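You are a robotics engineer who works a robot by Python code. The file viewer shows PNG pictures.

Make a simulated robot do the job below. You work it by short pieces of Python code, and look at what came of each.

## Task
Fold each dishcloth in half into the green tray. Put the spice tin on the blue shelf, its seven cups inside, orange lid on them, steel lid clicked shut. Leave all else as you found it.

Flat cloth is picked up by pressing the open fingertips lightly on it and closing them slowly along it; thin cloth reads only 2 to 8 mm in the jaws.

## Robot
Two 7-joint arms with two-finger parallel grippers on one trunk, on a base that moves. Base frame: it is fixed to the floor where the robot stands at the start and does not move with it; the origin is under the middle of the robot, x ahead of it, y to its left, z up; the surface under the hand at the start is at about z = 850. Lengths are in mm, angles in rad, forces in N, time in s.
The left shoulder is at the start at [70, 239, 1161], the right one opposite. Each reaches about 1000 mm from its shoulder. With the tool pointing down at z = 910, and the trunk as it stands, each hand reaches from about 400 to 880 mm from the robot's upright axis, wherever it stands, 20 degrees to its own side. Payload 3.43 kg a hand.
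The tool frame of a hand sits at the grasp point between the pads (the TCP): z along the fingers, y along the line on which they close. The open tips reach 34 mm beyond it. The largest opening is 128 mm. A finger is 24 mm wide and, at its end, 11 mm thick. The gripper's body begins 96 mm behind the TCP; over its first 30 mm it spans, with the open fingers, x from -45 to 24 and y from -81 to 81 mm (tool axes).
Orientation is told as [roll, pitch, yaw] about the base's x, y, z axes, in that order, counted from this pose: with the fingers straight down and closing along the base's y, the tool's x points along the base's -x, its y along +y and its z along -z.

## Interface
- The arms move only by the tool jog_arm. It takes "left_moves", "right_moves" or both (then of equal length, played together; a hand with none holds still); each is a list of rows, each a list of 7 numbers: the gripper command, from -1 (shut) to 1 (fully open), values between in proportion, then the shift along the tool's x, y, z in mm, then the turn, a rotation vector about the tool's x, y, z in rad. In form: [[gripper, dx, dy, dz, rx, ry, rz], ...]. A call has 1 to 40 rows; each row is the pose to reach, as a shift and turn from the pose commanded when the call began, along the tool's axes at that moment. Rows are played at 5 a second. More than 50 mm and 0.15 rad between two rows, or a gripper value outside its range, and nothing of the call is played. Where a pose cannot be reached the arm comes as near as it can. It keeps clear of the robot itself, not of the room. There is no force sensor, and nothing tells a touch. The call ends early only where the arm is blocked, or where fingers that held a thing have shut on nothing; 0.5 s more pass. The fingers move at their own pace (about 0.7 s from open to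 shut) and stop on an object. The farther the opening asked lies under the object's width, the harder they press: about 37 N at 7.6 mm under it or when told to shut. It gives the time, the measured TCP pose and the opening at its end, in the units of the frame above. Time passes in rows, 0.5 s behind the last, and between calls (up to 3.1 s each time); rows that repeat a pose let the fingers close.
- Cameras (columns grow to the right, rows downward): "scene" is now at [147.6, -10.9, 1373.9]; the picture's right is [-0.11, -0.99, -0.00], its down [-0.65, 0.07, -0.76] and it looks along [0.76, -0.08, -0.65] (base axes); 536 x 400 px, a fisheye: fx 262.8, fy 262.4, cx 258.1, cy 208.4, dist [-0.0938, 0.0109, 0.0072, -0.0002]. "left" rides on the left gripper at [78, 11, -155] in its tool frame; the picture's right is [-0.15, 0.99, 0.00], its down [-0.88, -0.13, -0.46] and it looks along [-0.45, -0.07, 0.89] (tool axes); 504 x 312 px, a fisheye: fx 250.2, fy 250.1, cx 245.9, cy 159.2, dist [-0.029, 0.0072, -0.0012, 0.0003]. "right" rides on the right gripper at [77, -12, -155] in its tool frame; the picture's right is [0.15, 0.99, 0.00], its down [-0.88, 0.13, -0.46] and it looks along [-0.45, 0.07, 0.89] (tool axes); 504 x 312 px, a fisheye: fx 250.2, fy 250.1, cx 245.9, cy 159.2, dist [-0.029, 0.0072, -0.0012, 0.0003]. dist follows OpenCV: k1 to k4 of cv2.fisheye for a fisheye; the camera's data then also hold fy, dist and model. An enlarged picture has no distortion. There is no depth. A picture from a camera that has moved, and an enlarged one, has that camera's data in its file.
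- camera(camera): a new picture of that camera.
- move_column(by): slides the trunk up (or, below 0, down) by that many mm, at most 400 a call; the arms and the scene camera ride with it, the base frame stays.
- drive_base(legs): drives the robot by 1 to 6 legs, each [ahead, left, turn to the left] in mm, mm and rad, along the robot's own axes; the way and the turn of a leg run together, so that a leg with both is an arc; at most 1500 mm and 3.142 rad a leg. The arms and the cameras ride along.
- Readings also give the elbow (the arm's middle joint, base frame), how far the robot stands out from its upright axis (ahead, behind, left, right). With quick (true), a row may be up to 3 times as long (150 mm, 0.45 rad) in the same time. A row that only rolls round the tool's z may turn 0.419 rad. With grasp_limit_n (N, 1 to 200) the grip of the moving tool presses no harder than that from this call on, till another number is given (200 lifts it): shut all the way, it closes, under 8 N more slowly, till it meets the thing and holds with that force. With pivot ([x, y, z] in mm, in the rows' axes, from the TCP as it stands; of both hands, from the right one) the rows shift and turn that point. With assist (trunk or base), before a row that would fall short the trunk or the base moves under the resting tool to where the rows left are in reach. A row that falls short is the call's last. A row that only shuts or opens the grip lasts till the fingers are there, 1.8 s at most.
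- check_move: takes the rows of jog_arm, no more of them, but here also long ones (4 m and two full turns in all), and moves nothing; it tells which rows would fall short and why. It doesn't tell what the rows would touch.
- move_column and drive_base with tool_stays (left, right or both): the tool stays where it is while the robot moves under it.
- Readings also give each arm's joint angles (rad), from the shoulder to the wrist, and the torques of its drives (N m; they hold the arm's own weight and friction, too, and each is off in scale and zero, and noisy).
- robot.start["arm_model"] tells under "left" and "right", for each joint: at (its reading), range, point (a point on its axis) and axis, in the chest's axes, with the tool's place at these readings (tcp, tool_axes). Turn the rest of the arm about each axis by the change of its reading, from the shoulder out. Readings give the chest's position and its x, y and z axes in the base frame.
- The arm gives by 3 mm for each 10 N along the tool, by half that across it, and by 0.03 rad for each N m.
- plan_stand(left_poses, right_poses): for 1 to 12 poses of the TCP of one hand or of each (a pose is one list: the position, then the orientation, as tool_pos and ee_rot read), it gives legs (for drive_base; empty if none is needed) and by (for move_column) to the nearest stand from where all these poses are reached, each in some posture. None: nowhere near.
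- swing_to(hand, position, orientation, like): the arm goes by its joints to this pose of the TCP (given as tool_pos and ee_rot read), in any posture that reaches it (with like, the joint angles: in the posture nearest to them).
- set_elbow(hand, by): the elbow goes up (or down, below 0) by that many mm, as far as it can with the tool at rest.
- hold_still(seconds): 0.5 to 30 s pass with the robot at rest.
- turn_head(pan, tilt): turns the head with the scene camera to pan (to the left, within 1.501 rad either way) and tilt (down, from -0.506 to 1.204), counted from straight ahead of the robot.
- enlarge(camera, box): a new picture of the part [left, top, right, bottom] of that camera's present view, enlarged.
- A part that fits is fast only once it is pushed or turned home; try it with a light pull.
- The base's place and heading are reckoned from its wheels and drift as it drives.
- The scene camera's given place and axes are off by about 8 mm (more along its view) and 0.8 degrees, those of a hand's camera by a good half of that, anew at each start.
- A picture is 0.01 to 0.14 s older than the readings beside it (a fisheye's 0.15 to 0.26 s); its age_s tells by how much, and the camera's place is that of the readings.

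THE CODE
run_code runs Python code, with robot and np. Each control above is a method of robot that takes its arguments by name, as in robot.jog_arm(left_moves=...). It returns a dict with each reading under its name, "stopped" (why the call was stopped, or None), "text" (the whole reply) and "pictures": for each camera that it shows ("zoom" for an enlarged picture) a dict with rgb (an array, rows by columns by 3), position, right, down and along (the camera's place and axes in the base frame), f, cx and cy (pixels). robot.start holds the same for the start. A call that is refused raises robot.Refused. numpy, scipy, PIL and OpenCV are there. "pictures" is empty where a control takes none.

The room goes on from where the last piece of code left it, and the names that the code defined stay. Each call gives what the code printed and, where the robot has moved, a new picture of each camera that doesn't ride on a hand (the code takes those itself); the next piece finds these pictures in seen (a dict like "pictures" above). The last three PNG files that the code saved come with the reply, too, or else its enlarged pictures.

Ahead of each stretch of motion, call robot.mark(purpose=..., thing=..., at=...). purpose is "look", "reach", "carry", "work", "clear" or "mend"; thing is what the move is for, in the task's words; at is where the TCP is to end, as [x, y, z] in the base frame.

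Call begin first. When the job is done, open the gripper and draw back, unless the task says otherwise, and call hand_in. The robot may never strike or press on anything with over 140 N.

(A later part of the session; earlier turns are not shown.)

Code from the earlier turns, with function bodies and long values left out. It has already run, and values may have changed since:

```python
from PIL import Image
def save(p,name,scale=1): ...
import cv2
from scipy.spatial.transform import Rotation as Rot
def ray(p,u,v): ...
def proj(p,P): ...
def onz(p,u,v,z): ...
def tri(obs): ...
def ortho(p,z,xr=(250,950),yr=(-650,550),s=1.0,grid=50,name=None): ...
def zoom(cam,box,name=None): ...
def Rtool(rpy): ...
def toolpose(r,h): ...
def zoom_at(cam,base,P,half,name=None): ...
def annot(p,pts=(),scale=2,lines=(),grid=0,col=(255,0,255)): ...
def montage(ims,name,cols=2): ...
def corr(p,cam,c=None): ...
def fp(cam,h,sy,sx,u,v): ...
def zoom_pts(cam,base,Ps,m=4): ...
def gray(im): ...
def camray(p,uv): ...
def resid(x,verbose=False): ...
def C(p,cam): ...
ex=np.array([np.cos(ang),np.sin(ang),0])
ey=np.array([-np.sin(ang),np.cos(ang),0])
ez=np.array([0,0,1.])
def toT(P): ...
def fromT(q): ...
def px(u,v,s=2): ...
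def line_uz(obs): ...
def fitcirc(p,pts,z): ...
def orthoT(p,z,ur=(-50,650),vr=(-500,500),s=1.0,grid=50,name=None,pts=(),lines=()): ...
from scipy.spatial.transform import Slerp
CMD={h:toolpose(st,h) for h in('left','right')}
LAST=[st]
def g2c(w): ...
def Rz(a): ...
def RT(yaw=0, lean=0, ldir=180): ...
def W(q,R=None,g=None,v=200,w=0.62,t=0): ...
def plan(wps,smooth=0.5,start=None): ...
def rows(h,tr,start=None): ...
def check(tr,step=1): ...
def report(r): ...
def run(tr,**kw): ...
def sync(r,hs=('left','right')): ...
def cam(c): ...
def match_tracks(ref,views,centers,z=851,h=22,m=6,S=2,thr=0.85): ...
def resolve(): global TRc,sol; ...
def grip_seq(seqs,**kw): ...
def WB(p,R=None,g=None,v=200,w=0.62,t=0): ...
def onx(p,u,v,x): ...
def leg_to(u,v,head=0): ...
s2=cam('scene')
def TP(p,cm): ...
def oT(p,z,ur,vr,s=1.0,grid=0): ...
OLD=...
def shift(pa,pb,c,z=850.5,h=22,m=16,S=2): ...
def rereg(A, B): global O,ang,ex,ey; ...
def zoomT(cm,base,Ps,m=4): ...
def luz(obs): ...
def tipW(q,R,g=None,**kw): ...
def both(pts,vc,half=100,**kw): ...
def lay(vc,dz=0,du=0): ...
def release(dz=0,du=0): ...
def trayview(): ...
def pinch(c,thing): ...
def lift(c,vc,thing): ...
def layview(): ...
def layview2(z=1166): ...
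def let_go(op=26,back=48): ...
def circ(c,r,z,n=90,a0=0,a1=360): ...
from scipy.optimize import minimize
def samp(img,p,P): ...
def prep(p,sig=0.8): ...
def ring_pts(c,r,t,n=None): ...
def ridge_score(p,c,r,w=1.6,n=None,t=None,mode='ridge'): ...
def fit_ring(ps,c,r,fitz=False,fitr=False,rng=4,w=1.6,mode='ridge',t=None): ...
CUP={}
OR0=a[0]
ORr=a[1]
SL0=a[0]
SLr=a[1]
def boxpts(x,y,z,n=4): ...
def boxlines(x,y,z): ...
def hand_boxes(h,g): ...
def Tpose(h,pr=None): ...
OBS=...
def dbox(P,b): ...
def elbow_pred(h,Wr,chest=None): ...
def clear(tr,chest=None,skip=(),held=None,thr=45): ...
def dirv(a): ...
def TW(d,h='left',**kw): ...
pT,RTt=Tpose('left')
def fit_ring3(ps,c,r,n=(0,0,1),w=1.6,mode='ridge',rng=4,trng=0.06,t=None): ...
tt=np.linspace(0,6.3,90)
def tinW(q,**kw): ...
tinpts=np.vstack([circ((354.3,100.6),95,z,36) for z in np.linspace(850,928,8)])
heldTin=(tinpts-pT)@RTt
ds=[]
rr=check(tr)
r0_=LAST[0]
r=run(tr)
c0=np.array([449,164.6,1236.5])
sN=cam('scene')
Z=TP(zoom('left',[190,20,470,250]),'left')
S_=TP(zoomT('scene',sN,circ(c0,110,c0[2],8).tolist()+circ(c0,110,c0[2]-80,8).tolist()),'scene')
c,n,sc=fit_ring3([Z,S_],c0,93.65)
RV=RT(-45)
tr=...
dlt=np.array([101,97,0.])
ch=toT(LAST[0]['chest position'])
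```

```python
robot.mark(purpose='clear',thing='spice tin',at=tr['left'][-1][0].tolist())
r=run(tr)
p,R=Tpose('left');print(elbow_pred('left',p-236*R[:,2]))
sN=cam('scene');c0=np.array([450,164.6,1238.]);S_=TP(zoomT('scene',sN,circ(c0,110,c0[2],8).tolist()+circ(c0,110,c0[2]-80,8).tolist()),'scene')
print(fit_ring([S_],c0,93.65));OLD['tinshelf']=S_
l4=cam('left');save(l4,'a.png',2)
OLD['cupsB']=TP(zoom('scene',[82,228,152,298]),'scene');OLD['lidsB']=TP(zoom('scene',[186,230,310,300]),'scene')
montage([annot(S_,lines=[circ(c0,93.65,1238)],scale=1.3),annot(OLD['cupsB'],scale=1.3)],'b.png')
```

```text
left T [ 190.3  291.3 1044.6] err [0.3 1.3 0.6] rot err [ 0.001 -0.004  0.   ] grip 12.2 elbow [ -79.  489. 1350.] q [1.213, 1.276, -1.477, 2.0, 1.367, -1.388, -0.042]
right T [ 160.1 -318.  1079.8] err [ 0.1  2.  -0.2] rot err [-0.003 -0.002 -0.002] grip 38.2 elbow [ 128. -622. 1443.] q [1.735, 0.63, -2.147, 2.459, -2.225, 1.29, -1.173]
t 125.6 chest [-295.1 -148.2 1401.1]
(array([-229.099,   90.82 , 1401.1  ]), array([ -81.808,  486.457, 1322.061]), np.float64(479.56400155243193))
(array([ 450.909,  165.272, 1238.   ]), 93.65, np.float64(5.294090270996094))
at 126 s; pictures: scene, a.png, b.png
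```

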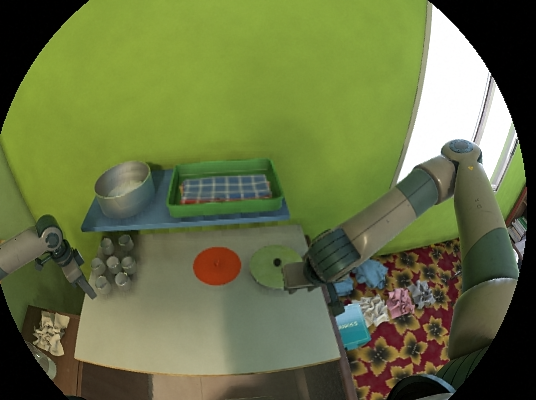

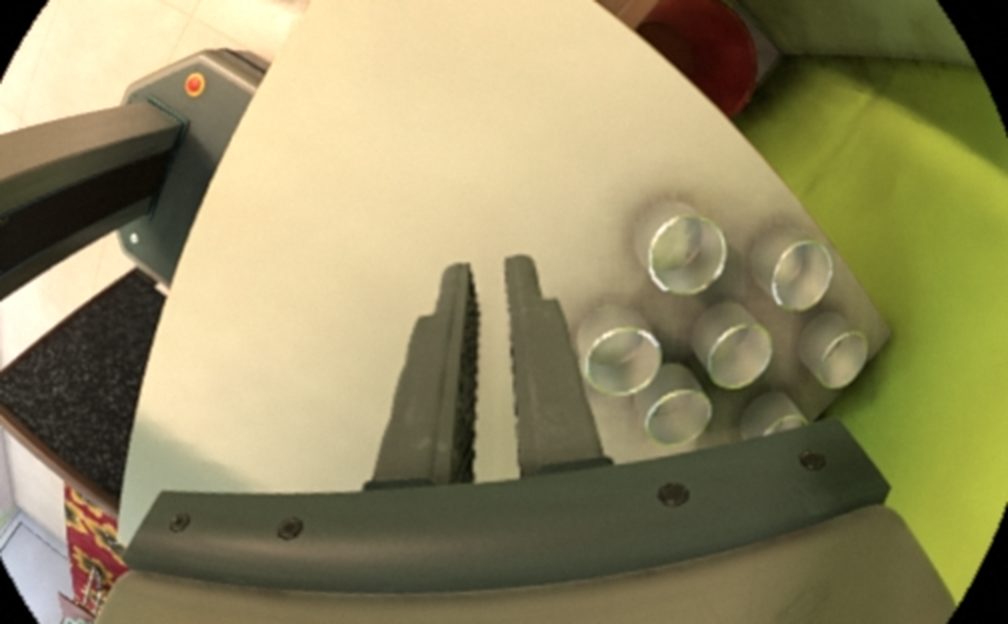

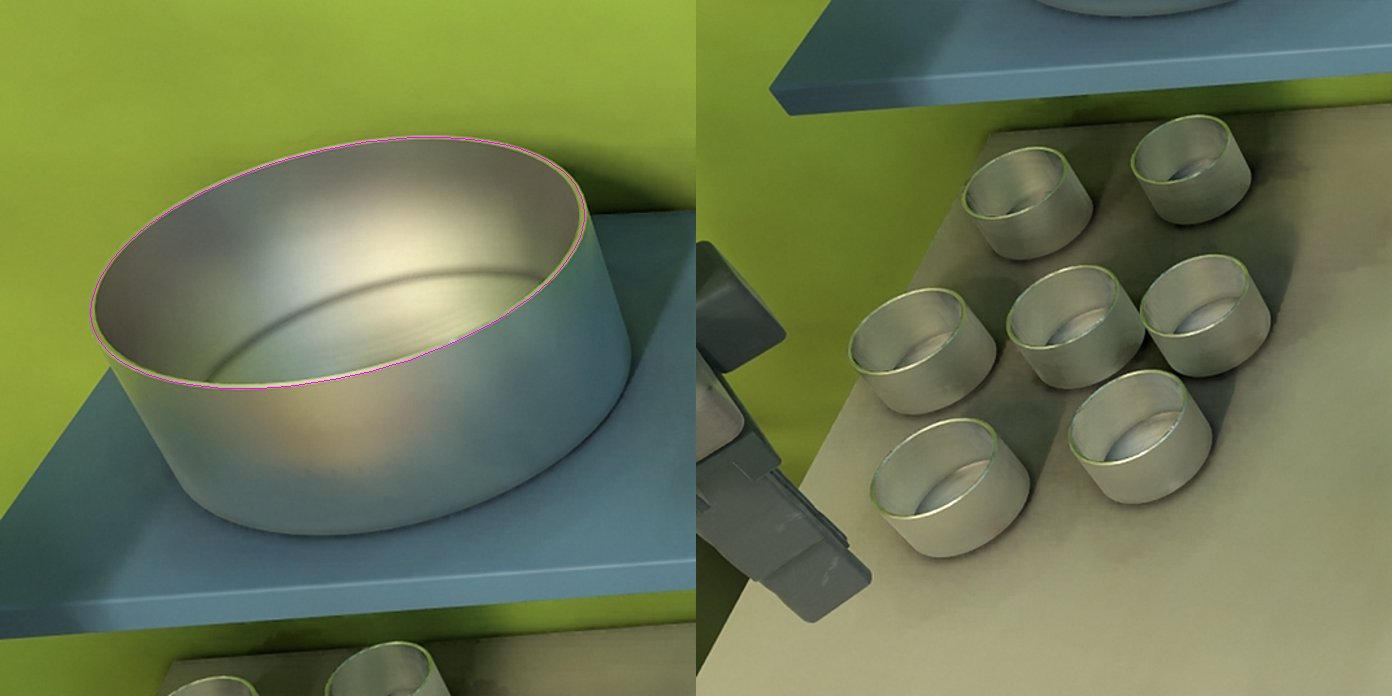

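```python
P4=TP(l4,'left');P2=TP(s2,'scene')
zf_=zoom('scene',[215,330,375,400]);F_=TP(zf_,'scene');save(zf_,'a.png',1.5)
zg_=zoom('left',[0,20,140,200]);save(zg_,'b.png',1.8)
for z in(0,100,200,300,450,600): print(z,onz(P4,*px(137,270),z).round(0),onz(P4,*px(0,375),z).round(0),onz(P2,*px(780,945,2.5),z).round(0),onz(P2,*px(790,998,2.5),z).round(0))
```

```text
0 [-484. -637.    0.] [-1181. -1726.     0.] [  76. -549.    0.] [ -83. -547.    0.]
100 [-432. -554.  100.] [-1070. -1552.   100.] [  62. -525.  100.] [ -88. -523.  100.]
200 [-379. -472.  200.] [ -960. -1378.   200.] [  47. -501.  200.] [ -92. -499.  200.]
300 [-327. -389.  300.] [ -849. -1205.   300.] [  33. -477.  300.] [ -97. -475.  300.]
450 [-249. -264.  450.] [-684. -944.  450.] [  12. -441.  450.] [-103. -440.  450.]
600 [-171. -140.  600.] [-518. -683.  600.] [ -10. -405.  600.] [-110. -404.  600.]
at 126 s; pictures: a.png, b.png
```

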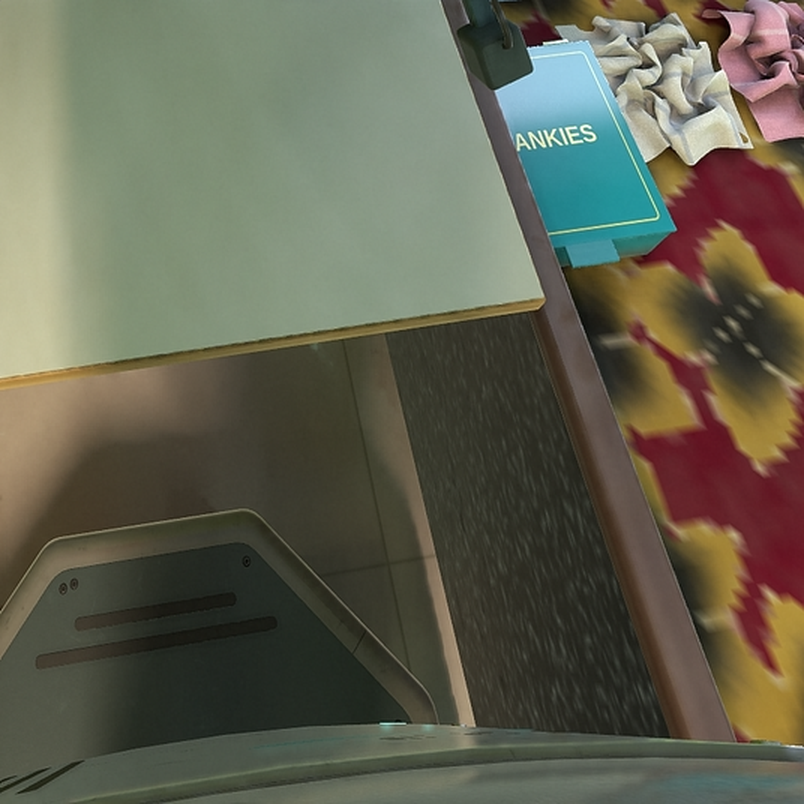

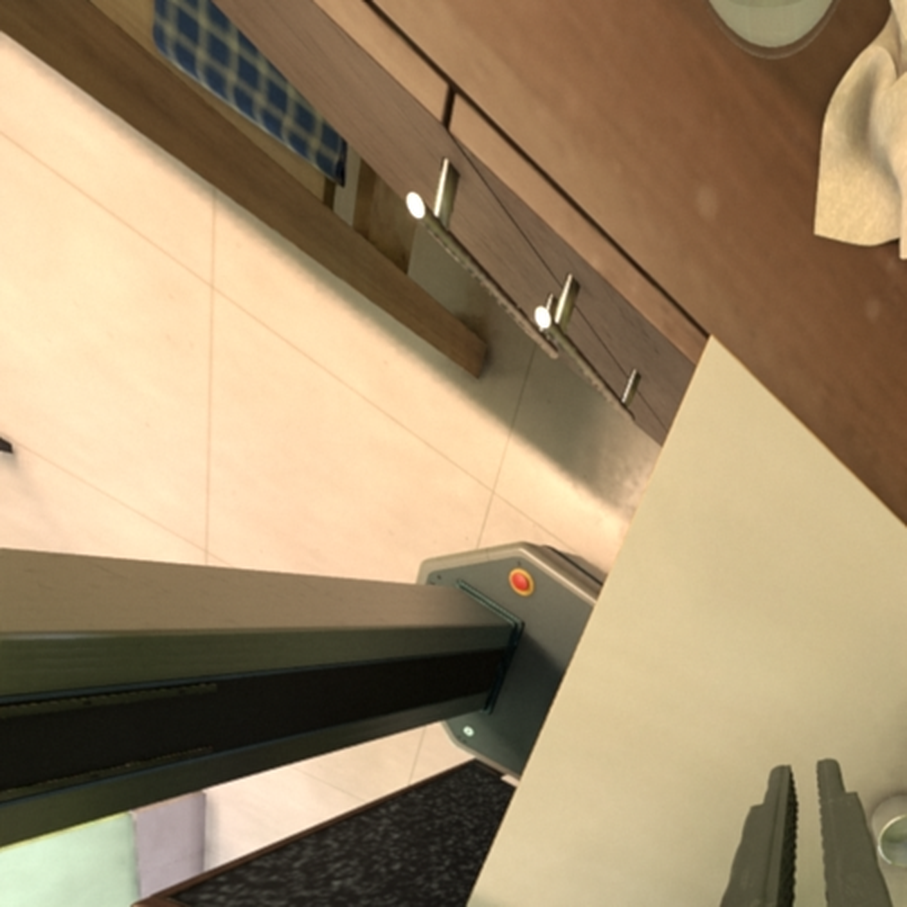

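```python
lg=leg_to(-200,-50);print(lg)
robot.mark(purpose='reach',thing='cups',at=fromT([291,388,1044]).tolist())
r=robot.drive_base(legs=[lg]);sync(r);report(r);print(r['robot x, y, heading'])
```

```text
[100.54248137319989, 98.20635096059408, 0.001216402423205365]
left T [ 290.1  387.7 1045.4] err [0. 0. 0.] rot err [0. 0. 0.] grip 12.2 elbow [  21.  586. 1350.] q [1.213, 1.274, -1.475, 2.0, 1.365, -1.389, -0.04]
right T [ 260.4 -221.2 1080.3] err [0. 0. 0.] rot err [0. 0. 0.] grip 38.2 elbow [ 228. -526. 1443.] q [1.737, 0.634, -2.147, 2.459, -2.22, 1.285, -1.18]
t 127.8 chest [-195.2  -52.3 1401.1]
[113.2, 3.7, -0.432]
at 128 s; pictures: scene
```

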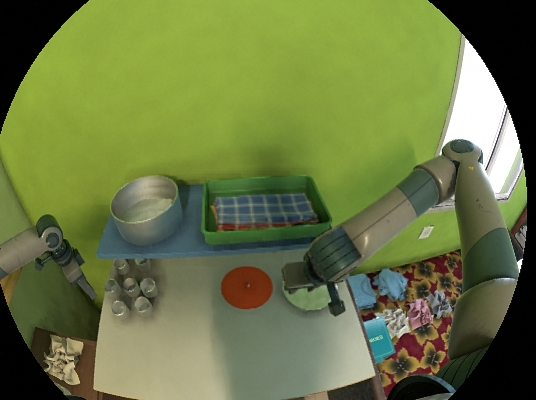

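```python
rr=robot.camera(camera='scene');sN=rr['pictures']['scene'];print(rr['text'][:400])
zcu2=zoomT('scene',sN,[[280,215,894],[280,440,894],[560,215,894],[560,440,894],[280,215,850]]);
zli=zoomT('scene',sN,[[285,5,850],[285,-410,850],[510,5,850],[510,-410,850]])
c0=np.array([450.9,165.3,1238.]);ztn3=zoomT('scene',sN,circ(c0,110,c0[2],8).tolist()+circ(c0,110,c0[2]-80,8).tolist())
A=[];B=[]
Q=TP(zcu2,'scene')
for k in CUP:
    a=fit_ring([OLD['cupsB']],[*CUP[k][:2],893.5],27.85,rng=3);b=fit_ring([Q],a[0],27.85,rng=9);print(k,a[0].round(1),(b[0]-a[0]).round(1),round(b[2],1));CUP[k]=a[0]
    if b[2]>3.5: A.append(a[0]);B.append(b[0])
Q2=TP(zli,'scene')
b=fit_ring([Q2],OR0,ORr,rng=9,mode='edge',w=0.8);print('or',b[0]-OR0,b[2]);A.append(OR0);B.append(b[0])
b=fit_ring([Q2],SL0,SLr,rng=9,mode='edge',w=0.8);print('sl',b[0]-SL0,b[2])
Q3=TP(ztn3,'scene');b=fit_ring([Q3],c0,93.65,rng=9);print('tin',b[0]-c0,b[2])
montage([annot(Q,lines=[circ(c,27.85,c[2]) for c in CUP.values()],scale=1.3),annot(Q2,lines=[circ(OR0,ORr,OR0[2]),circ(SL0,SLr,SL0[2])],scale=1.3)],'a.png')
```

```text
taken
1 [312.1 353.2 893.5] [-2.5 -2.2  0. ] 6.5
2 [332.1 263.6 893.5] [-2.  -2.7  0. ] 6.0
3 [410.2 251.9 893.5] [-2.1 -1.9  0. ] 4.6
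4 [410.  324.1 893.5] [-2.3 -1.6  0. ] 4.4
5 [402.4 405.2 893.5] [-2.2 -2.5  0. ] 4.6
6 [526.8 294.1 893.5] [-1.8 -1.4  0. ] 2.9
7 [509.  387.2 893.5] [-2.2 -1.8  0. ] 2.8
or [-1.299 -2.195  0.   ] 7.825456142425537
sl [-7.816  0.935  0.   ] 5.640962600708008
tin [-1.931 -2.495  0.   ] 7.362529277801514
at 128 s; pictures: a.png
```

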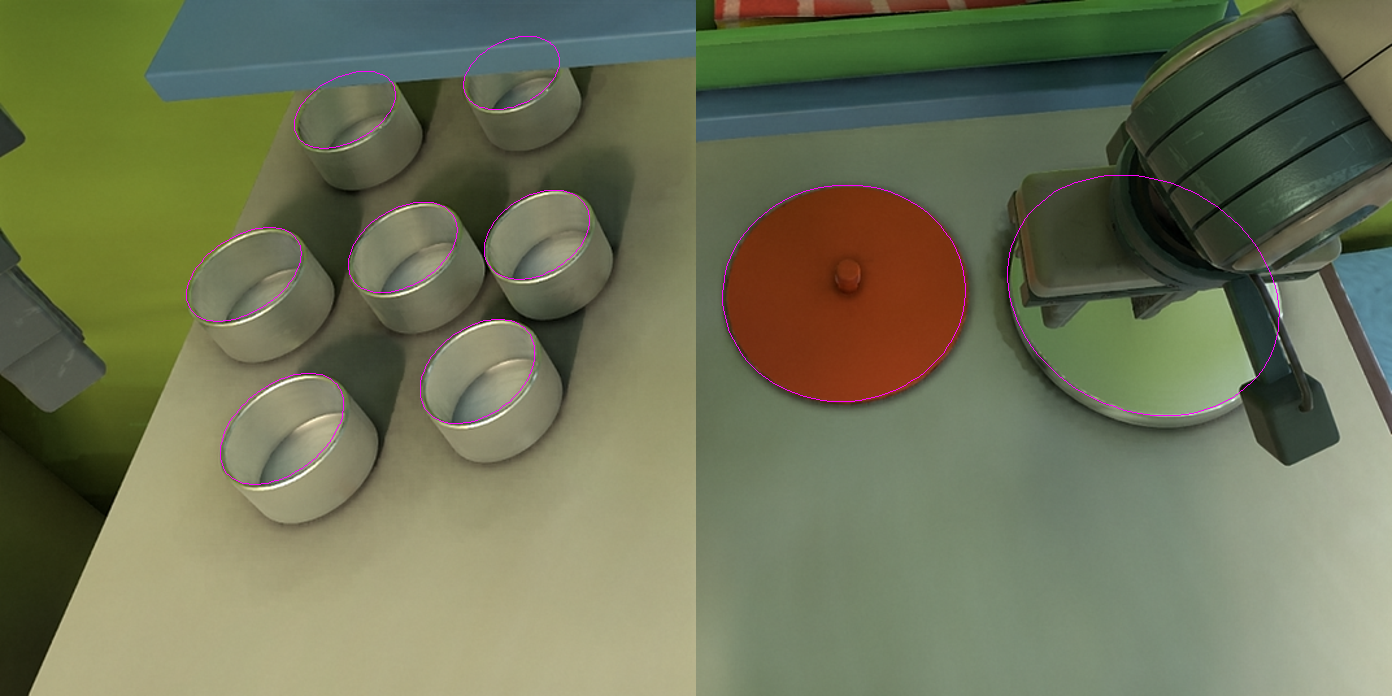

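```python
rereg(A,B);TIN=np.array([450.9,165.1,1238.])
def cupview(k,c=None,h='left',name='a.png'):
    c=CUP[k] if c is None else c
    b=cam(h);Z=TP(zoomT(h,b,circ(c,42,c[2],12).tolist()),h)
    a=fit_ring([Z],c,27.85,rng=5)
    if name: annot(Z,lines=[circ(a[0],27.85,a[0][2])],scale=1.5).save(name)
    return a,Z
c=CUP[5]
tr=plan({'left':[tipW([c[0]-15,c[1],940],RV,13,v=170),tipW([c[0],c[1],910],RV,13,v=90)]},smooth=0.5)
clear(tr);check(tr)
robot.mark(purpose='reach',thing='cup',at=tipW([c[0],c[1],872],RV)['p'].tolist())
r=run(tr)
a,Z=cupview(5);print(a,a[0]-c)
l5=cam('left');Z=TP(zoom('left',[180,80,420,240]),'left')
for k in(4,7,1,6,3): print(k,(fit_ring([Z],CUP[k],27.85)[0]-CUP[k]).round(1))
annot(Z,lines=[circ(c,27.85,c[2]) for c in CUP.values()],scale=2).save('b.png')
```

```text
rereg 0.1281244749181383 [-1.491 -3.025] res 0.5124805982175076 scale 1.0002364044327234
left 8 rows; reach 486 613 [('body', 'shelf', 27, 3), ('elbow', 'wood', 29, 2), ('upper', 'wood', 36, 2), ('box', 'shelf', 38, 0)]
every row is in reach
left T [402.9 405.6 943.2] err [ 0.4  0.5 -0.8] rot err [0.003 0.004 0.001] grip 12.2 elbow [ 106.  534. 1292.] q [1.115, 1.011, -1.478, 1.494, 1.347, -1.26, -0.271]
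right T [ 262.1 -218.2 1080. ] err [ 0.7  0.6 -0.3] rot err [ 0.001  0.002 -0.   ] grip 38.2 elbow [ 229. -523. 1443.] q [1.737, 0.632, -2.145, 2.459, -2.222, 1.285, -1.178]
t 129.9 chest [-192.4  -48.2 1401.1]
(array([403.083, 403.918, 893.5  ]), 27.85, np.float64(7.560069561004639)) [ 0.671 -1.251  0.   ]
4 [ 0.8 -0.5  0. ]
7 [ 0.2 -0.8  0. ]
1 [-144.9 -100.3    0. ]
6 [-3.  -1.7  0. ]
3 [-0.4 -2.8  0. ]
at 130 s; pictures: scene, a.png, b.png
```

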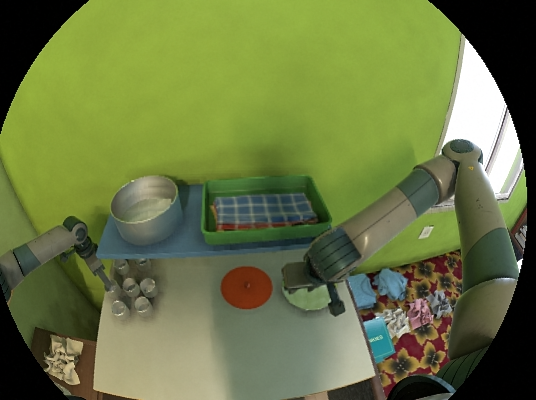

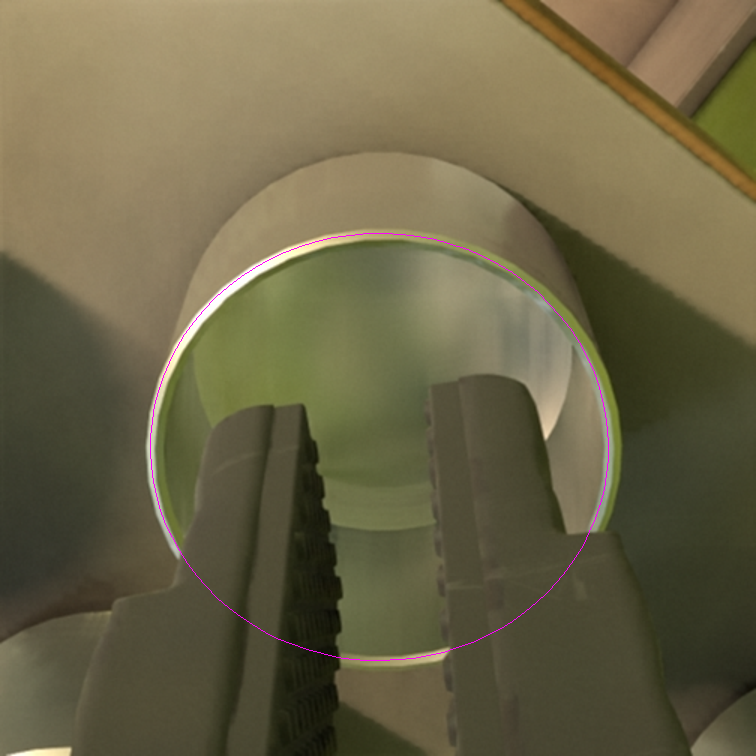

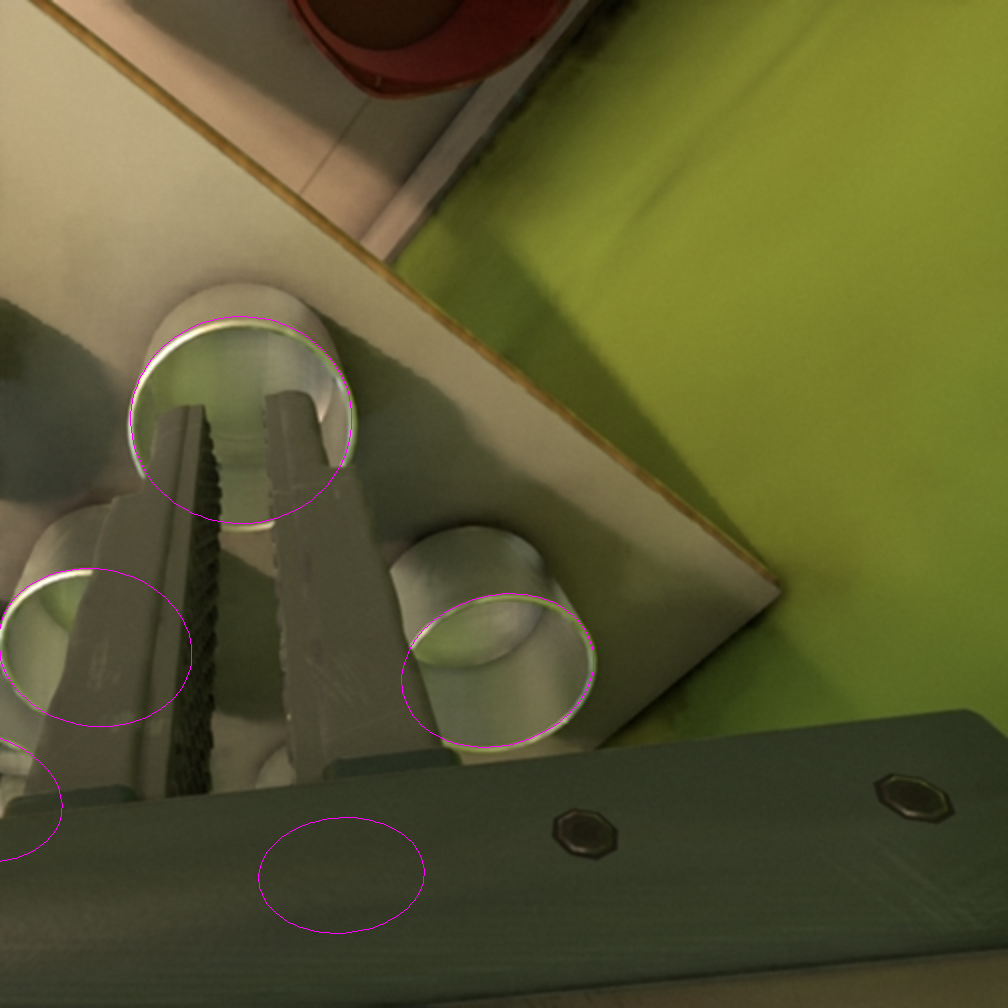

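```python
print(fit_ring([Z],CUP[5],27.85,fitr=True),fit_ring([Z],CUP[5],27.85,fitz=True))
c=np.array([402.8,403.8,894])
tr=plan({'left':[tipW([c[0],c[1],873],RV,13,v=70)]},smooth=0.3)
p,R,_=tr['left'][-1];tr['left']+=[(p,R,g) for g in(19.,25.,29.,33.,33.,33.)]
r=run(tr)
a,Z=cupview(5);print(a)
```

```text
(array([403.016, 403.924, 893.5  ]), np.float64(27.840296498161333), np.float64(6.930437088012695)) (array([403.015, 403.909, 893.481]), 27.85, np.float64(6.929971694946289))
left T [403.  404.5 906.6] err [ 0.2  0.7 -0.4] rot err [-0.004  0.     0.001] grip 26.3 elbow [ 111.  525. 1277.] q [1.077, 0.979, -1.51, 1.436, 1.335, -1.185, -0.286]
right T [ 262.  -218.2 1080. ] err [ 0.6  0.6 -0.3] rot err [ 0.001  0.002 -0.   ] grip 38.2 elbow [ 229. -523. 1443.] q [1.735, 0.632, -2.145, 2.459, -2.222, 1.285, -1.178]
t 140.2 chest [-192.6  -48.3 1401.3]
(array([403.065, 403.453, 893.5  ]), 27.85, np.float64(6.5465779304504395))
at 141 s; pictures: scene, a.png
```

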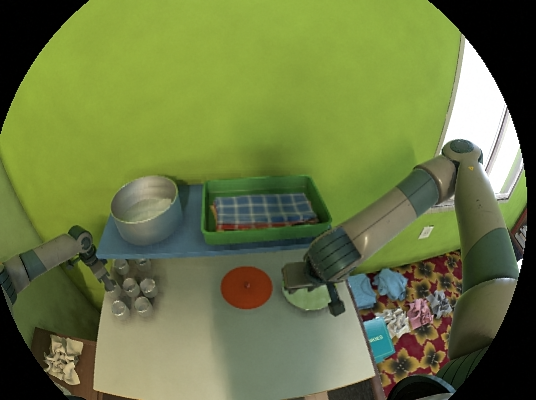

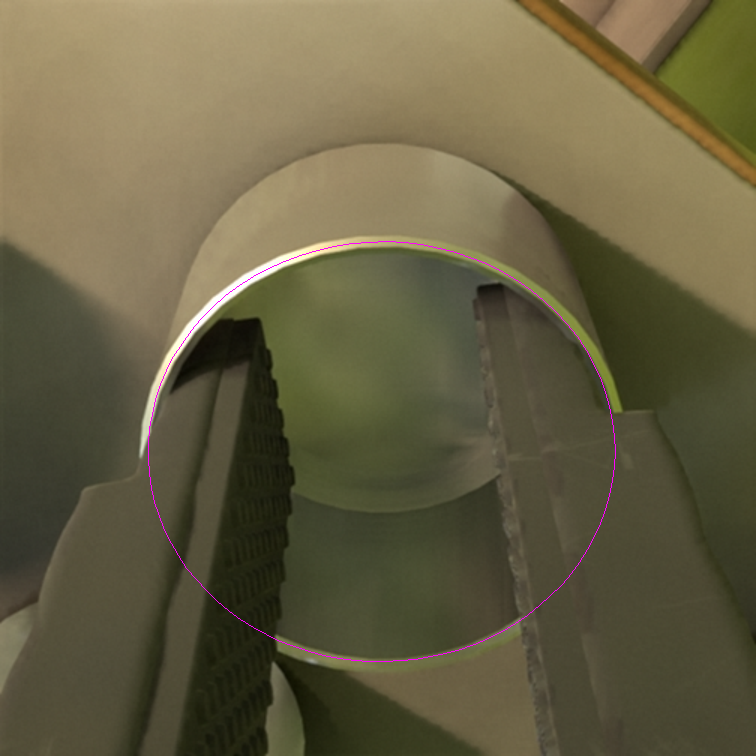

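```python
tr=plan({'left':[TW([0,0,40],v=70)]},smooth=0.4)
robot.mark(purpose='carry',thing='cup',at=tipW([451+60,165,1186],RV)['p'].tolist())
r=run(tr)
c0=np.array([403,403.6,934]);b=cam('left');Z=TP(zoomT('left',b,circ(c0,42,c0[2],12).tolist()),'left')
sN=cam('scene');S_=TP(zoomT('scene',sN,circ(c0,55,c0[2]+20,8).tolist()+circ(c0,55,c0[2]-60,8).tolist()),'scene')
c,n,sc=fit_ring3([Z,S_],c0,27.85,rng=2,trng=0.04);print(c,n,sc)
p,R=Tpose('left',toolpose(r,'left'));print('in hand',R.T@(c-p))
montage([annot(Z,lines=[ring_pts(c,27.85,tt,n),ring_pts(c-44*n,28.8,tt,n)],scale=1.4),annot(S_,lines=[ring_pts(c,27.85,tt,n),ring_pts(c-44*n,28.8,tt,n)],scale=1.3)],'a.png')
```

```text
left T [403.3 404.4 946. ] err [ 0.5  0.6 -1. ] rot err [-0.004  0.     0.001] grip 26.3 elbow [ 106.  535. 1294.] q [1.122, 1.014, -1.485, 1.503, 1.351, -1.255, -0.269]
right T [ 262.1 -218.2 1080. ] err [ 0.7  0.6 -0.3] rot err [-0.001  0.003 -0.001] grip 38.2 elbow [ 229. -523. 1443.] q [1.735, 0.632, -2.145, 2.459, -2.222, 1.285, -1.178]
t 142.1 chest [-192.4  -48.1 1401.3]
[403.102 403.689 933.45 ] [-0.015  0.045  0.999] 5.753960609436035
in hand [-0.318 -0.615 12.553]
at 143 s; pictures: scene, a.png
```

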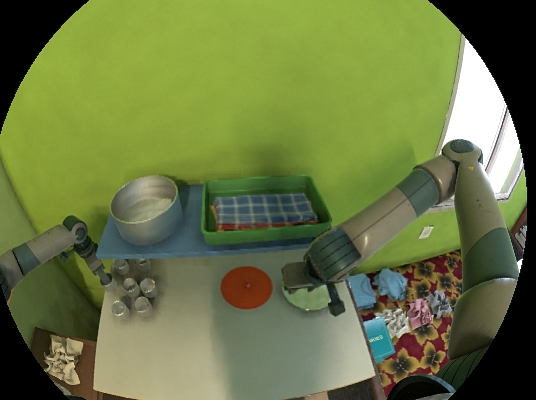

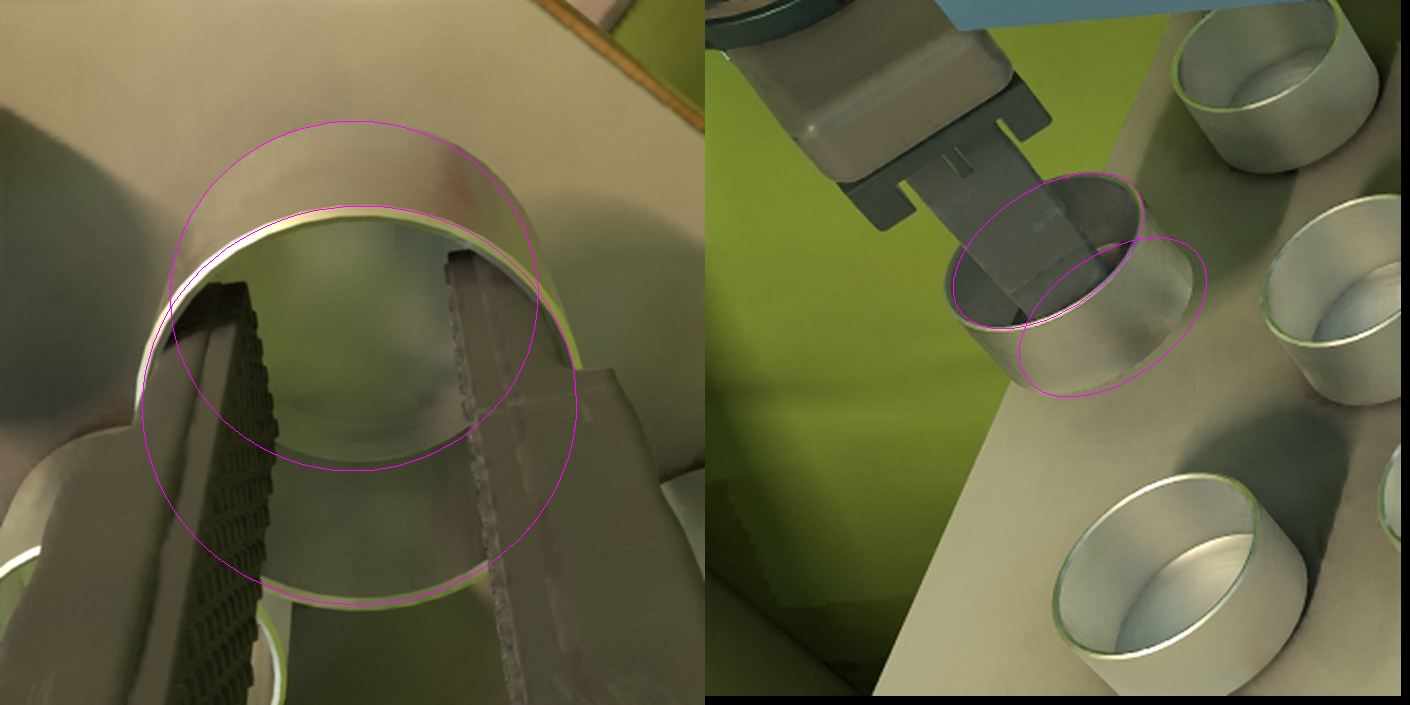

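```python
heldCup=np.vstack([circ((0,0),29,z,16) for z in(12,35,57)])
def tinclear(tr,h='left',held=heldCup):
    ds=[]
    for p,R,g in tr[h]:
        p,R=Tpose(h,(p,R));P=held@R.T+p
        dr=np.abs(np.hypot(P[:,0]-TIN[0],P[:,1]-TIN[1])-93.65)-1;dz=np.maximum(P[:,2]-1238,0)
        ds.append(round(float(np.hypot(dr,dz).min())))
    return ds
def slot(a,rho=60): return TIN+(rho*dirv(a) if a is not None else 0)
def carry_left(a,first=[]):
    p=Tpose('left')[0];s=slot(a)
    return first+[tipW([0.75*p[0]+0.25*s[0],max(p[1]-8,388),1090],RV,v=220),tipW([0.45*p[0]+0.55*s[0],355,1245],RV,v=220),tipW([0.15*p[0]+0.85*s[0],max(275,s[1]+45),1295],RV,v=200),
            tipW([s[0],s[1]+10,1288],RV,v=170),tipW([s[0],s[1],1270],RV,v=70)]
tr=plan({'left':carry_left(0)},smooth=0.5)
clear(tr,held={'left':heldCup});print(tinclear(tr));rr=check(tr)
def tinview(name='a.png',h='left',extra=[]):
    b=cam(h);Z=TP(zoomT(h,b,circ(TIN,104,1238,16).tolist()),h)
    a=fit_ring([Z],TIN,93.65,rng=4)
    if name: annot(Z,lines=[circ(a[0],93.65,a[0][2])]+extra,scale=2).save(name)
    return a,Z
if 'every row' in rr['text']:
    r=run(tr);a,Z=tinview();print(a)
```

```text
left 18 rows; reach 593 654 [('body', 'wall', 24, 16), ('body', 'shelf', 24, 3), ('held', 'shelf', 34, 7), ('elbow', 'wood', 38, 0), ('wrist', 'wall', 40, 16), ('finB', 'shelf', 42, 6), ('box', 'wall', 43, 16), ('tipB', 'shelf', 45, 6), ('upper', 'wood', 45, 0)]
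[119, 117, 115, 112, 108, 102, 92, 82, 69, 48, 26, 26, 31, 30, 25, 18, 12, 10]
every row is in reach
left T [ 511.2  165.7 1303.5] err [ 0.3  0.6 -0.5] rot err [-0.001  0.002  0.001] grip 26.6 elbow [ 252.  380. 1474.] q [1.754, 0.541, -1.503, 1.319, 1.684, -1.765, 0.014]
right T [ 262.  -219.1 1079.9] err [ 0.7 -0.3 -0.4] rot err [ 0.001  0.002 -0.   ] grip 38.2 elbow [ 229. -523. 1443.] q [1.737, 0.632, -2.145, 2.463, -2.222, 1.286, -1.175]
t 149.5 chest [-191.5  -49.3 1401.1]
(array([ 450.457,  165.676, 1238.   ]), 93.65, np.float64(5.8259358406066895))
at 150 s; pictures: scene, a.png
```

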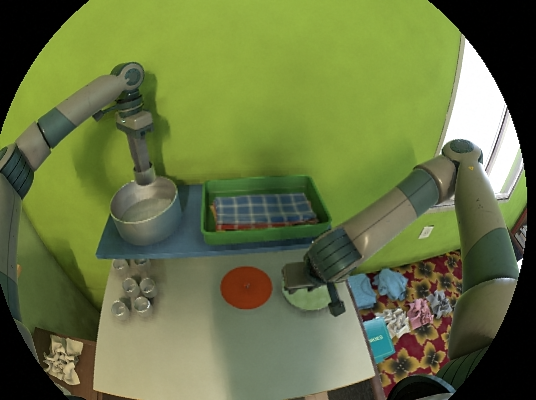

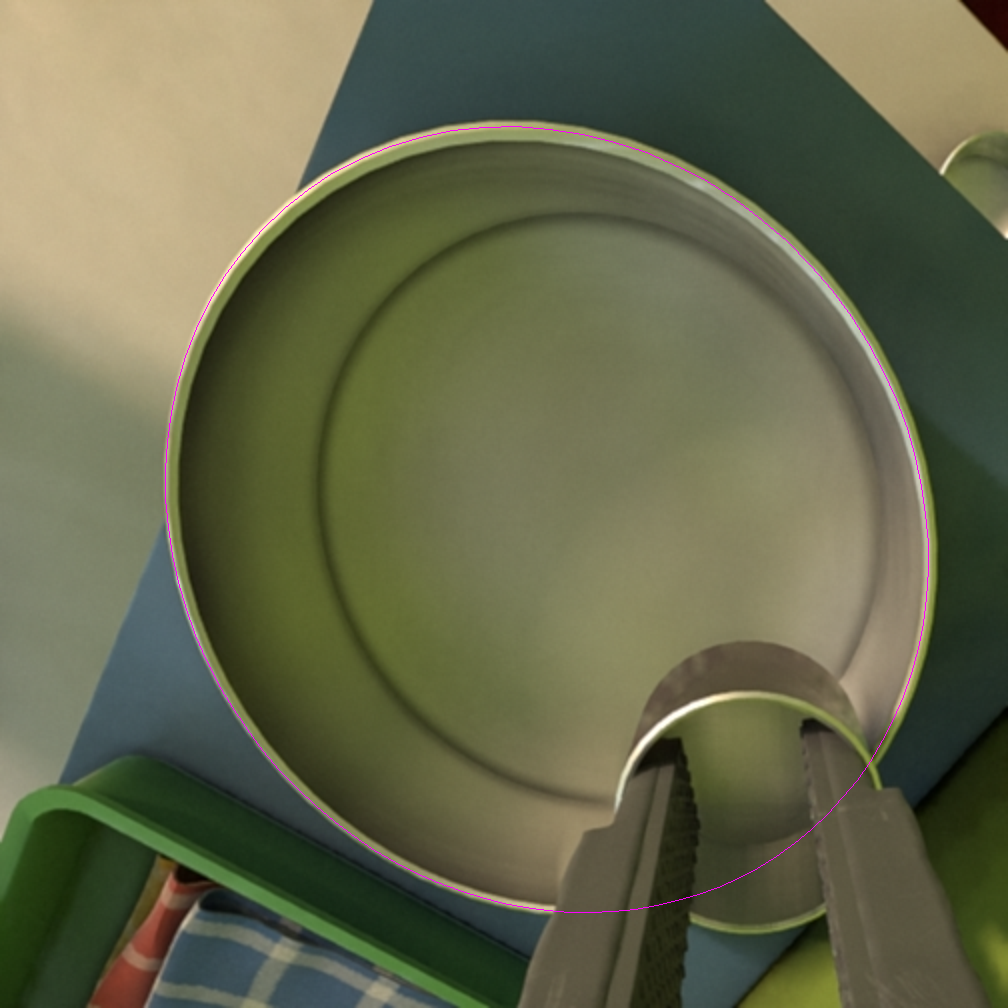

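```python
def radial_profile(p,c,rs,t):
    img=prep(p);return np.array([samp(img,p,ring_pts(c,r,t)) for r in rs])
def edges(p,c,r0,r1,t):
    rs=np.arange(r0,r1,0.1);pr=radial_profile(p,c,rs,t);g=np.linalg.norm(np.gradient(pr,axis=0),axis=-1);return rs,g,pr
t=np.radians(np.arange(0,360,1.));rs,g,pr=edges(Z,a[0],87,100,t)
im=np.clip(pr,0,255).astype(np.uint8);im=cv2.resize(im,(1080,520));
for r_ in range(88,100): cv2.putText(im,str(r_),(0,int((r_-87)*40)+4),0,0.4,(255,0,255),1);cv2.line(im,(25,int((r_-87)*40)),(1080,int((r_-87)*40)),(255,0,255),1) if r_%2==0 else None
c0=np.array([511.2,165.7,1303.5-12.5]);b=cam('left');Zc=TP(zoomT('left',b,circ(c0,40,c0[2],12).tolist()),'left');ac=fit_ring([Zc],c0,27.85,rng=2);print(ac)
rs,g,pr=edges(Zc,ac[0],23,33,t);im2=cv2.resize(np.clip(pr,0,255).astype(np.uint8),(1080,400))
for r_ in range(24,33): cv2.putText(im2,str(r_),(0,int((r_-23)*40)+4),0,0.4,(255,0,255),1);cv2.line(im2,(25,int((r_-23)*40)),(1080,int((r_-23)*40)),(255,0,255),1) if r_%2==0 else None
Image.fromarray(np.vstack([im,im2])).save('a.png')
```

```text
(array([ 511.272,  165.324, 1291.   ]), 27.85, np.float64(7.477780342102051))
at 152 s; pictures: a.png
```

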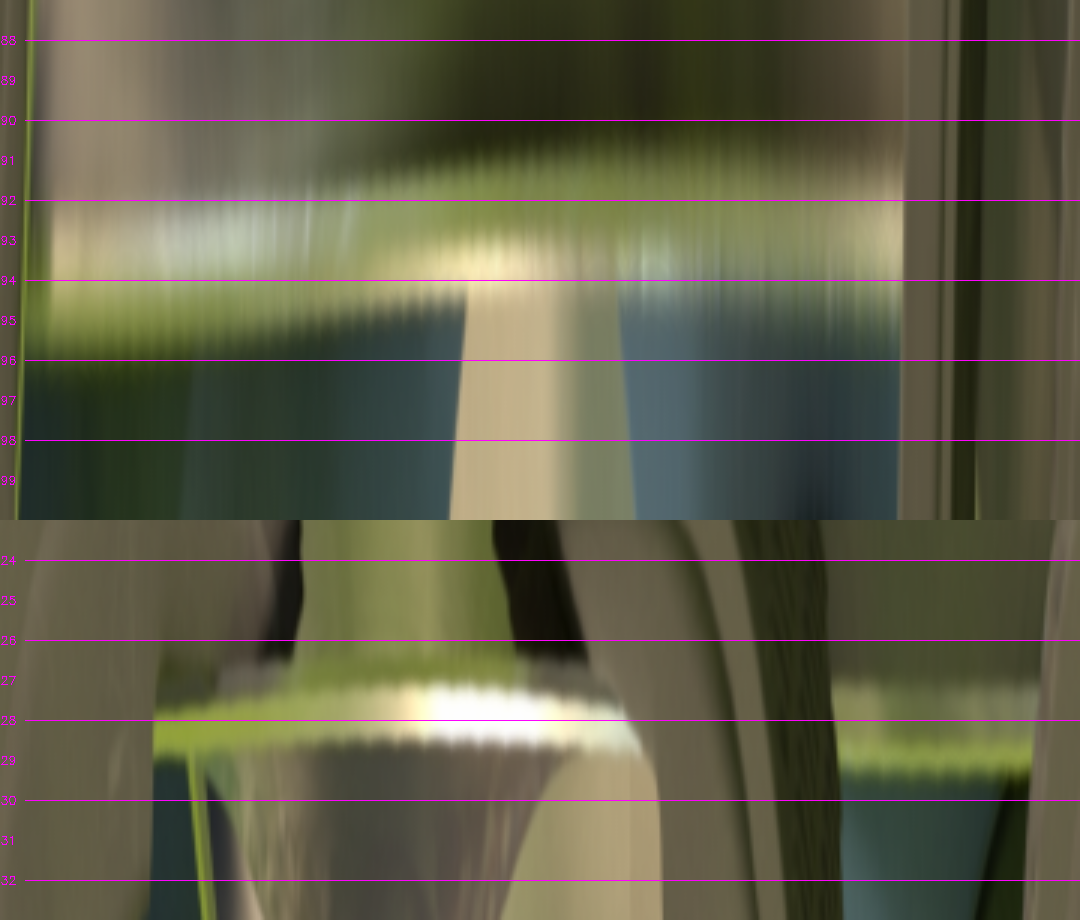

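```python
def band_score(p,c,radii,w,t=None,n=None):
    img=prep(p);t=np.linspace(0,2*np.pi,120,endpoint=False) if t is None else t
    P=np.concatenate([ring_pts(c,r+s*w,t,n) for r in radii for s in(-1,1)]);v=samp(img,p,P).reshape(len(radii),2,len(t),3)
    return (np.linalg.norm(v[:,0]-v[:,1],axis=-1)**0.6).mean()
def fit_band(ps,c,radii,w=0.5,rng=3,fitz=False,t=None):
    c=np.array(c,float);f=lambda x:-sum(band_score(p,c+[x[0],x[1],x[2] if fitz else 0],radii,w,t) for p in ps)
    g=np.arange(-rng,rng+.1,0.75);best=min(((f([a,b,0]),a,b) for a in g for b in g));x0=np.array([best[1],best[2],0.])
    s=minimize(f,x0,method='Nelder-Mead',options=dict(initial_simplex=np.vstack([x0,x0+0.4*np.eye(3)]),xatol=0.02,fatol=1e-3))
    return c+[s.x[0],s.x[1],s.x[2] if fitz else 0],-s.fun/len(ps)
TINR=(91.5,95.1);CUPR=(26.8,28.9)
tb=fit_band([Z],TIN,TINR);cb=fit_band([Zc],c0,CUPR,w=0.35);print(tb,cb,fit_band([Z],TIN,TINR,fitz=True))
off=cb[0][:2]-toT(CMD['left'][0])[:2];print('cup minus commanded',off)
TIN=tb[0].copy()
YAW={340:-35,280:-65,40:25,220:25,100:-65,160:-35,None:-35}
def put(a,off,zt=1184.6):
    R=RT(YAW[a]);s=slot(a,59.5)[:2]-off;e=slot(a,61.7)[:2]-off
    return [tipW([*s,1266],R,v=60),tipW([*s,1266],R,t=0.1),tipW([*s,1192],R,v=75),tipW([*e,zt+2],R,v=20),tipW([*e,zt],R,v=12)]
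tr=plan({'left':put(340,off)},smooth=0.3);clear(tr);print(tinclear(tr))
robot.mark(purpose='carry',thing='cup',at=tr['left'][-1][0].tolist())
r0_=LAST[0];r=run(tr);print(r['left_joint torques'],r0_['left_joint torques'])
a,Z=tinview();print(fit_band([Z],TIN,TINR))
```

```text
(array([ 451.151,  165.93 , 1238.   ]), np.float64(11.979775428771973)) (array([ 511.624,  165.097, 1291.   ]), np.float64(10.373096466064453)) (array([ 451.092,  165.931, 1237.832]), np.float64(12.012007713317871))
cup minus commanded [ 0.724 -0.003]
left 11 rows; reach 637 651 [('tipA', 'shelf', 26, 10), ('tipB', 'shelf', 26, 10), ('body', 'wall', 26, 0), ('wrist', 'wall', 41, 0), ('box', 'wall', 43, 10)]
[9, 8, 5, 5, 5, 5, 5, 4, 3, 3, 3]
left T [ 508.5  145.5 1220.6] err [0.1 0.7 2. ] rot err [-0.001  0.002 -0.002] grip 26.6 elbow [ 258.  378. 1432.] q [1.648, 0.538, -1.545, 1.384, 1.623, -1.644, 0.243]
right T [ 261.7 -219.2 1080. ] err [ 0.3 -0.4 -0.3] rot err [0. 0. 0.] grip 38.2 elbow [ 229. -523. 1444.] q [1.735, 0.632, -2.147, 2.461, -2.224, 1.286, -1.176]
t 154.5 chest [-192.3  -49.6 1401.6]
[26.82, -1.21, 8.45, -1.61, 0.78, 0.34, -0.49] [30.65, -1.46, 9.57, -2.43, 0.95, 0.1, -0.52]
(array([ 450.802,  165.419, 1238.   ]), np.float64(11.842008590698242))
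at 155 s; pictures: scene, a.png
```

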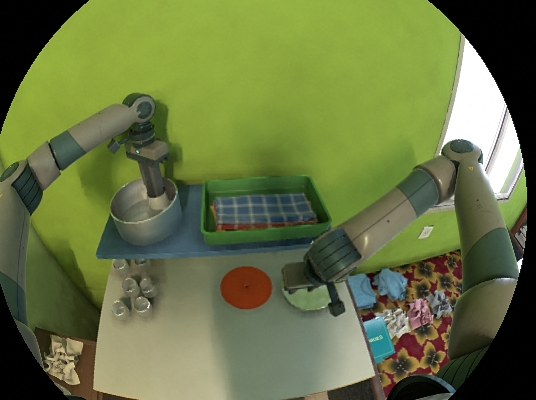

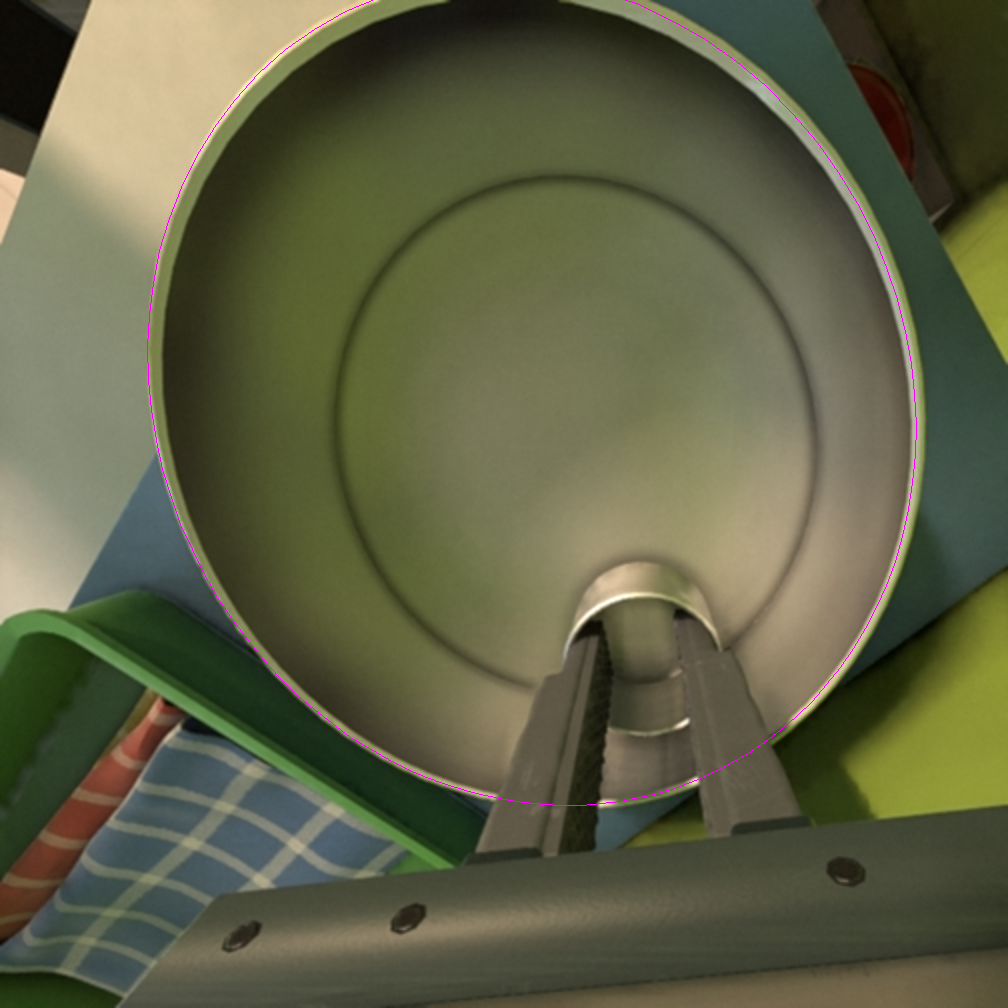

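```python
def let_cup(g=13):
    p,R=CMD['left'];return [WB(p+ez*1.0,R,g,t=0.45),WB(p+ez*2,R,g,t=0.25),WB(p+ez*80,R,g,v=170)]
def exit_left(c,R,zh=910,g=13,ztip=None):
    p=Tpose('left')[0]
    return [tipW([0.6*p[0]+0.4*c[0],max(320,p[1]+60),1268],None or R_mid(R,0.4),g,v=220),tipW([0.2*p[0]+0.8*c[0],max(392,c[1]),1140],R_mid(R,0.8),g,v=220),tipW([c[0],max(390,c[1]),965],R,g,v=220),tipW([c[0],c[1],zh],R,g,v=110)]
def R_mid(R,f):
    return Slerp([0,1],Rot.from_matrix([CMD['left'][1],R]))(f).as_matrix()
c=CUP[7]+[0.4,-0.9,0]
tr=plan({'left':let_cup()+exit_left(c,RT(-60))},smooth=0.4)
heldTips=np.vstack([boxpts((-12,12),(-18,18),(0,34))])
clear(tr);print(tinclear(tr,held=heldTips));rr=check(tr)
def run_split(tr,n,mark2):
    # one flowing path; only the mark changes between its two parts
    run({h:t[:n] for h,t in tr.items()});robot.mark(**mark2);return run({h:t[n:] for h,t in tr.items()})
```

```text
left 22 rows; reach 639 701 [('body', 'wall', 19, 19), ('body', 'shelf', 25, 16), ('tipA', 'shelf', 26, 0), ('tipB', 'shelf', 26, 0), ('box', 'shelf', 31, 18), ('wrist', 'shelf', 31, 21), ('ring', 'shelf', 40, 21), ('wrist', 'wall', 42, 20), ('box', 'wall', 43, 0)]
[14, 14, 14, 14, 14, 14, 24, 29, 28, 31, 48, 69, 89, 107, 116, 117, 116, 116, 115, 114, 113, 112]
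every row is in reach
at 157 s; pictures: scene
```

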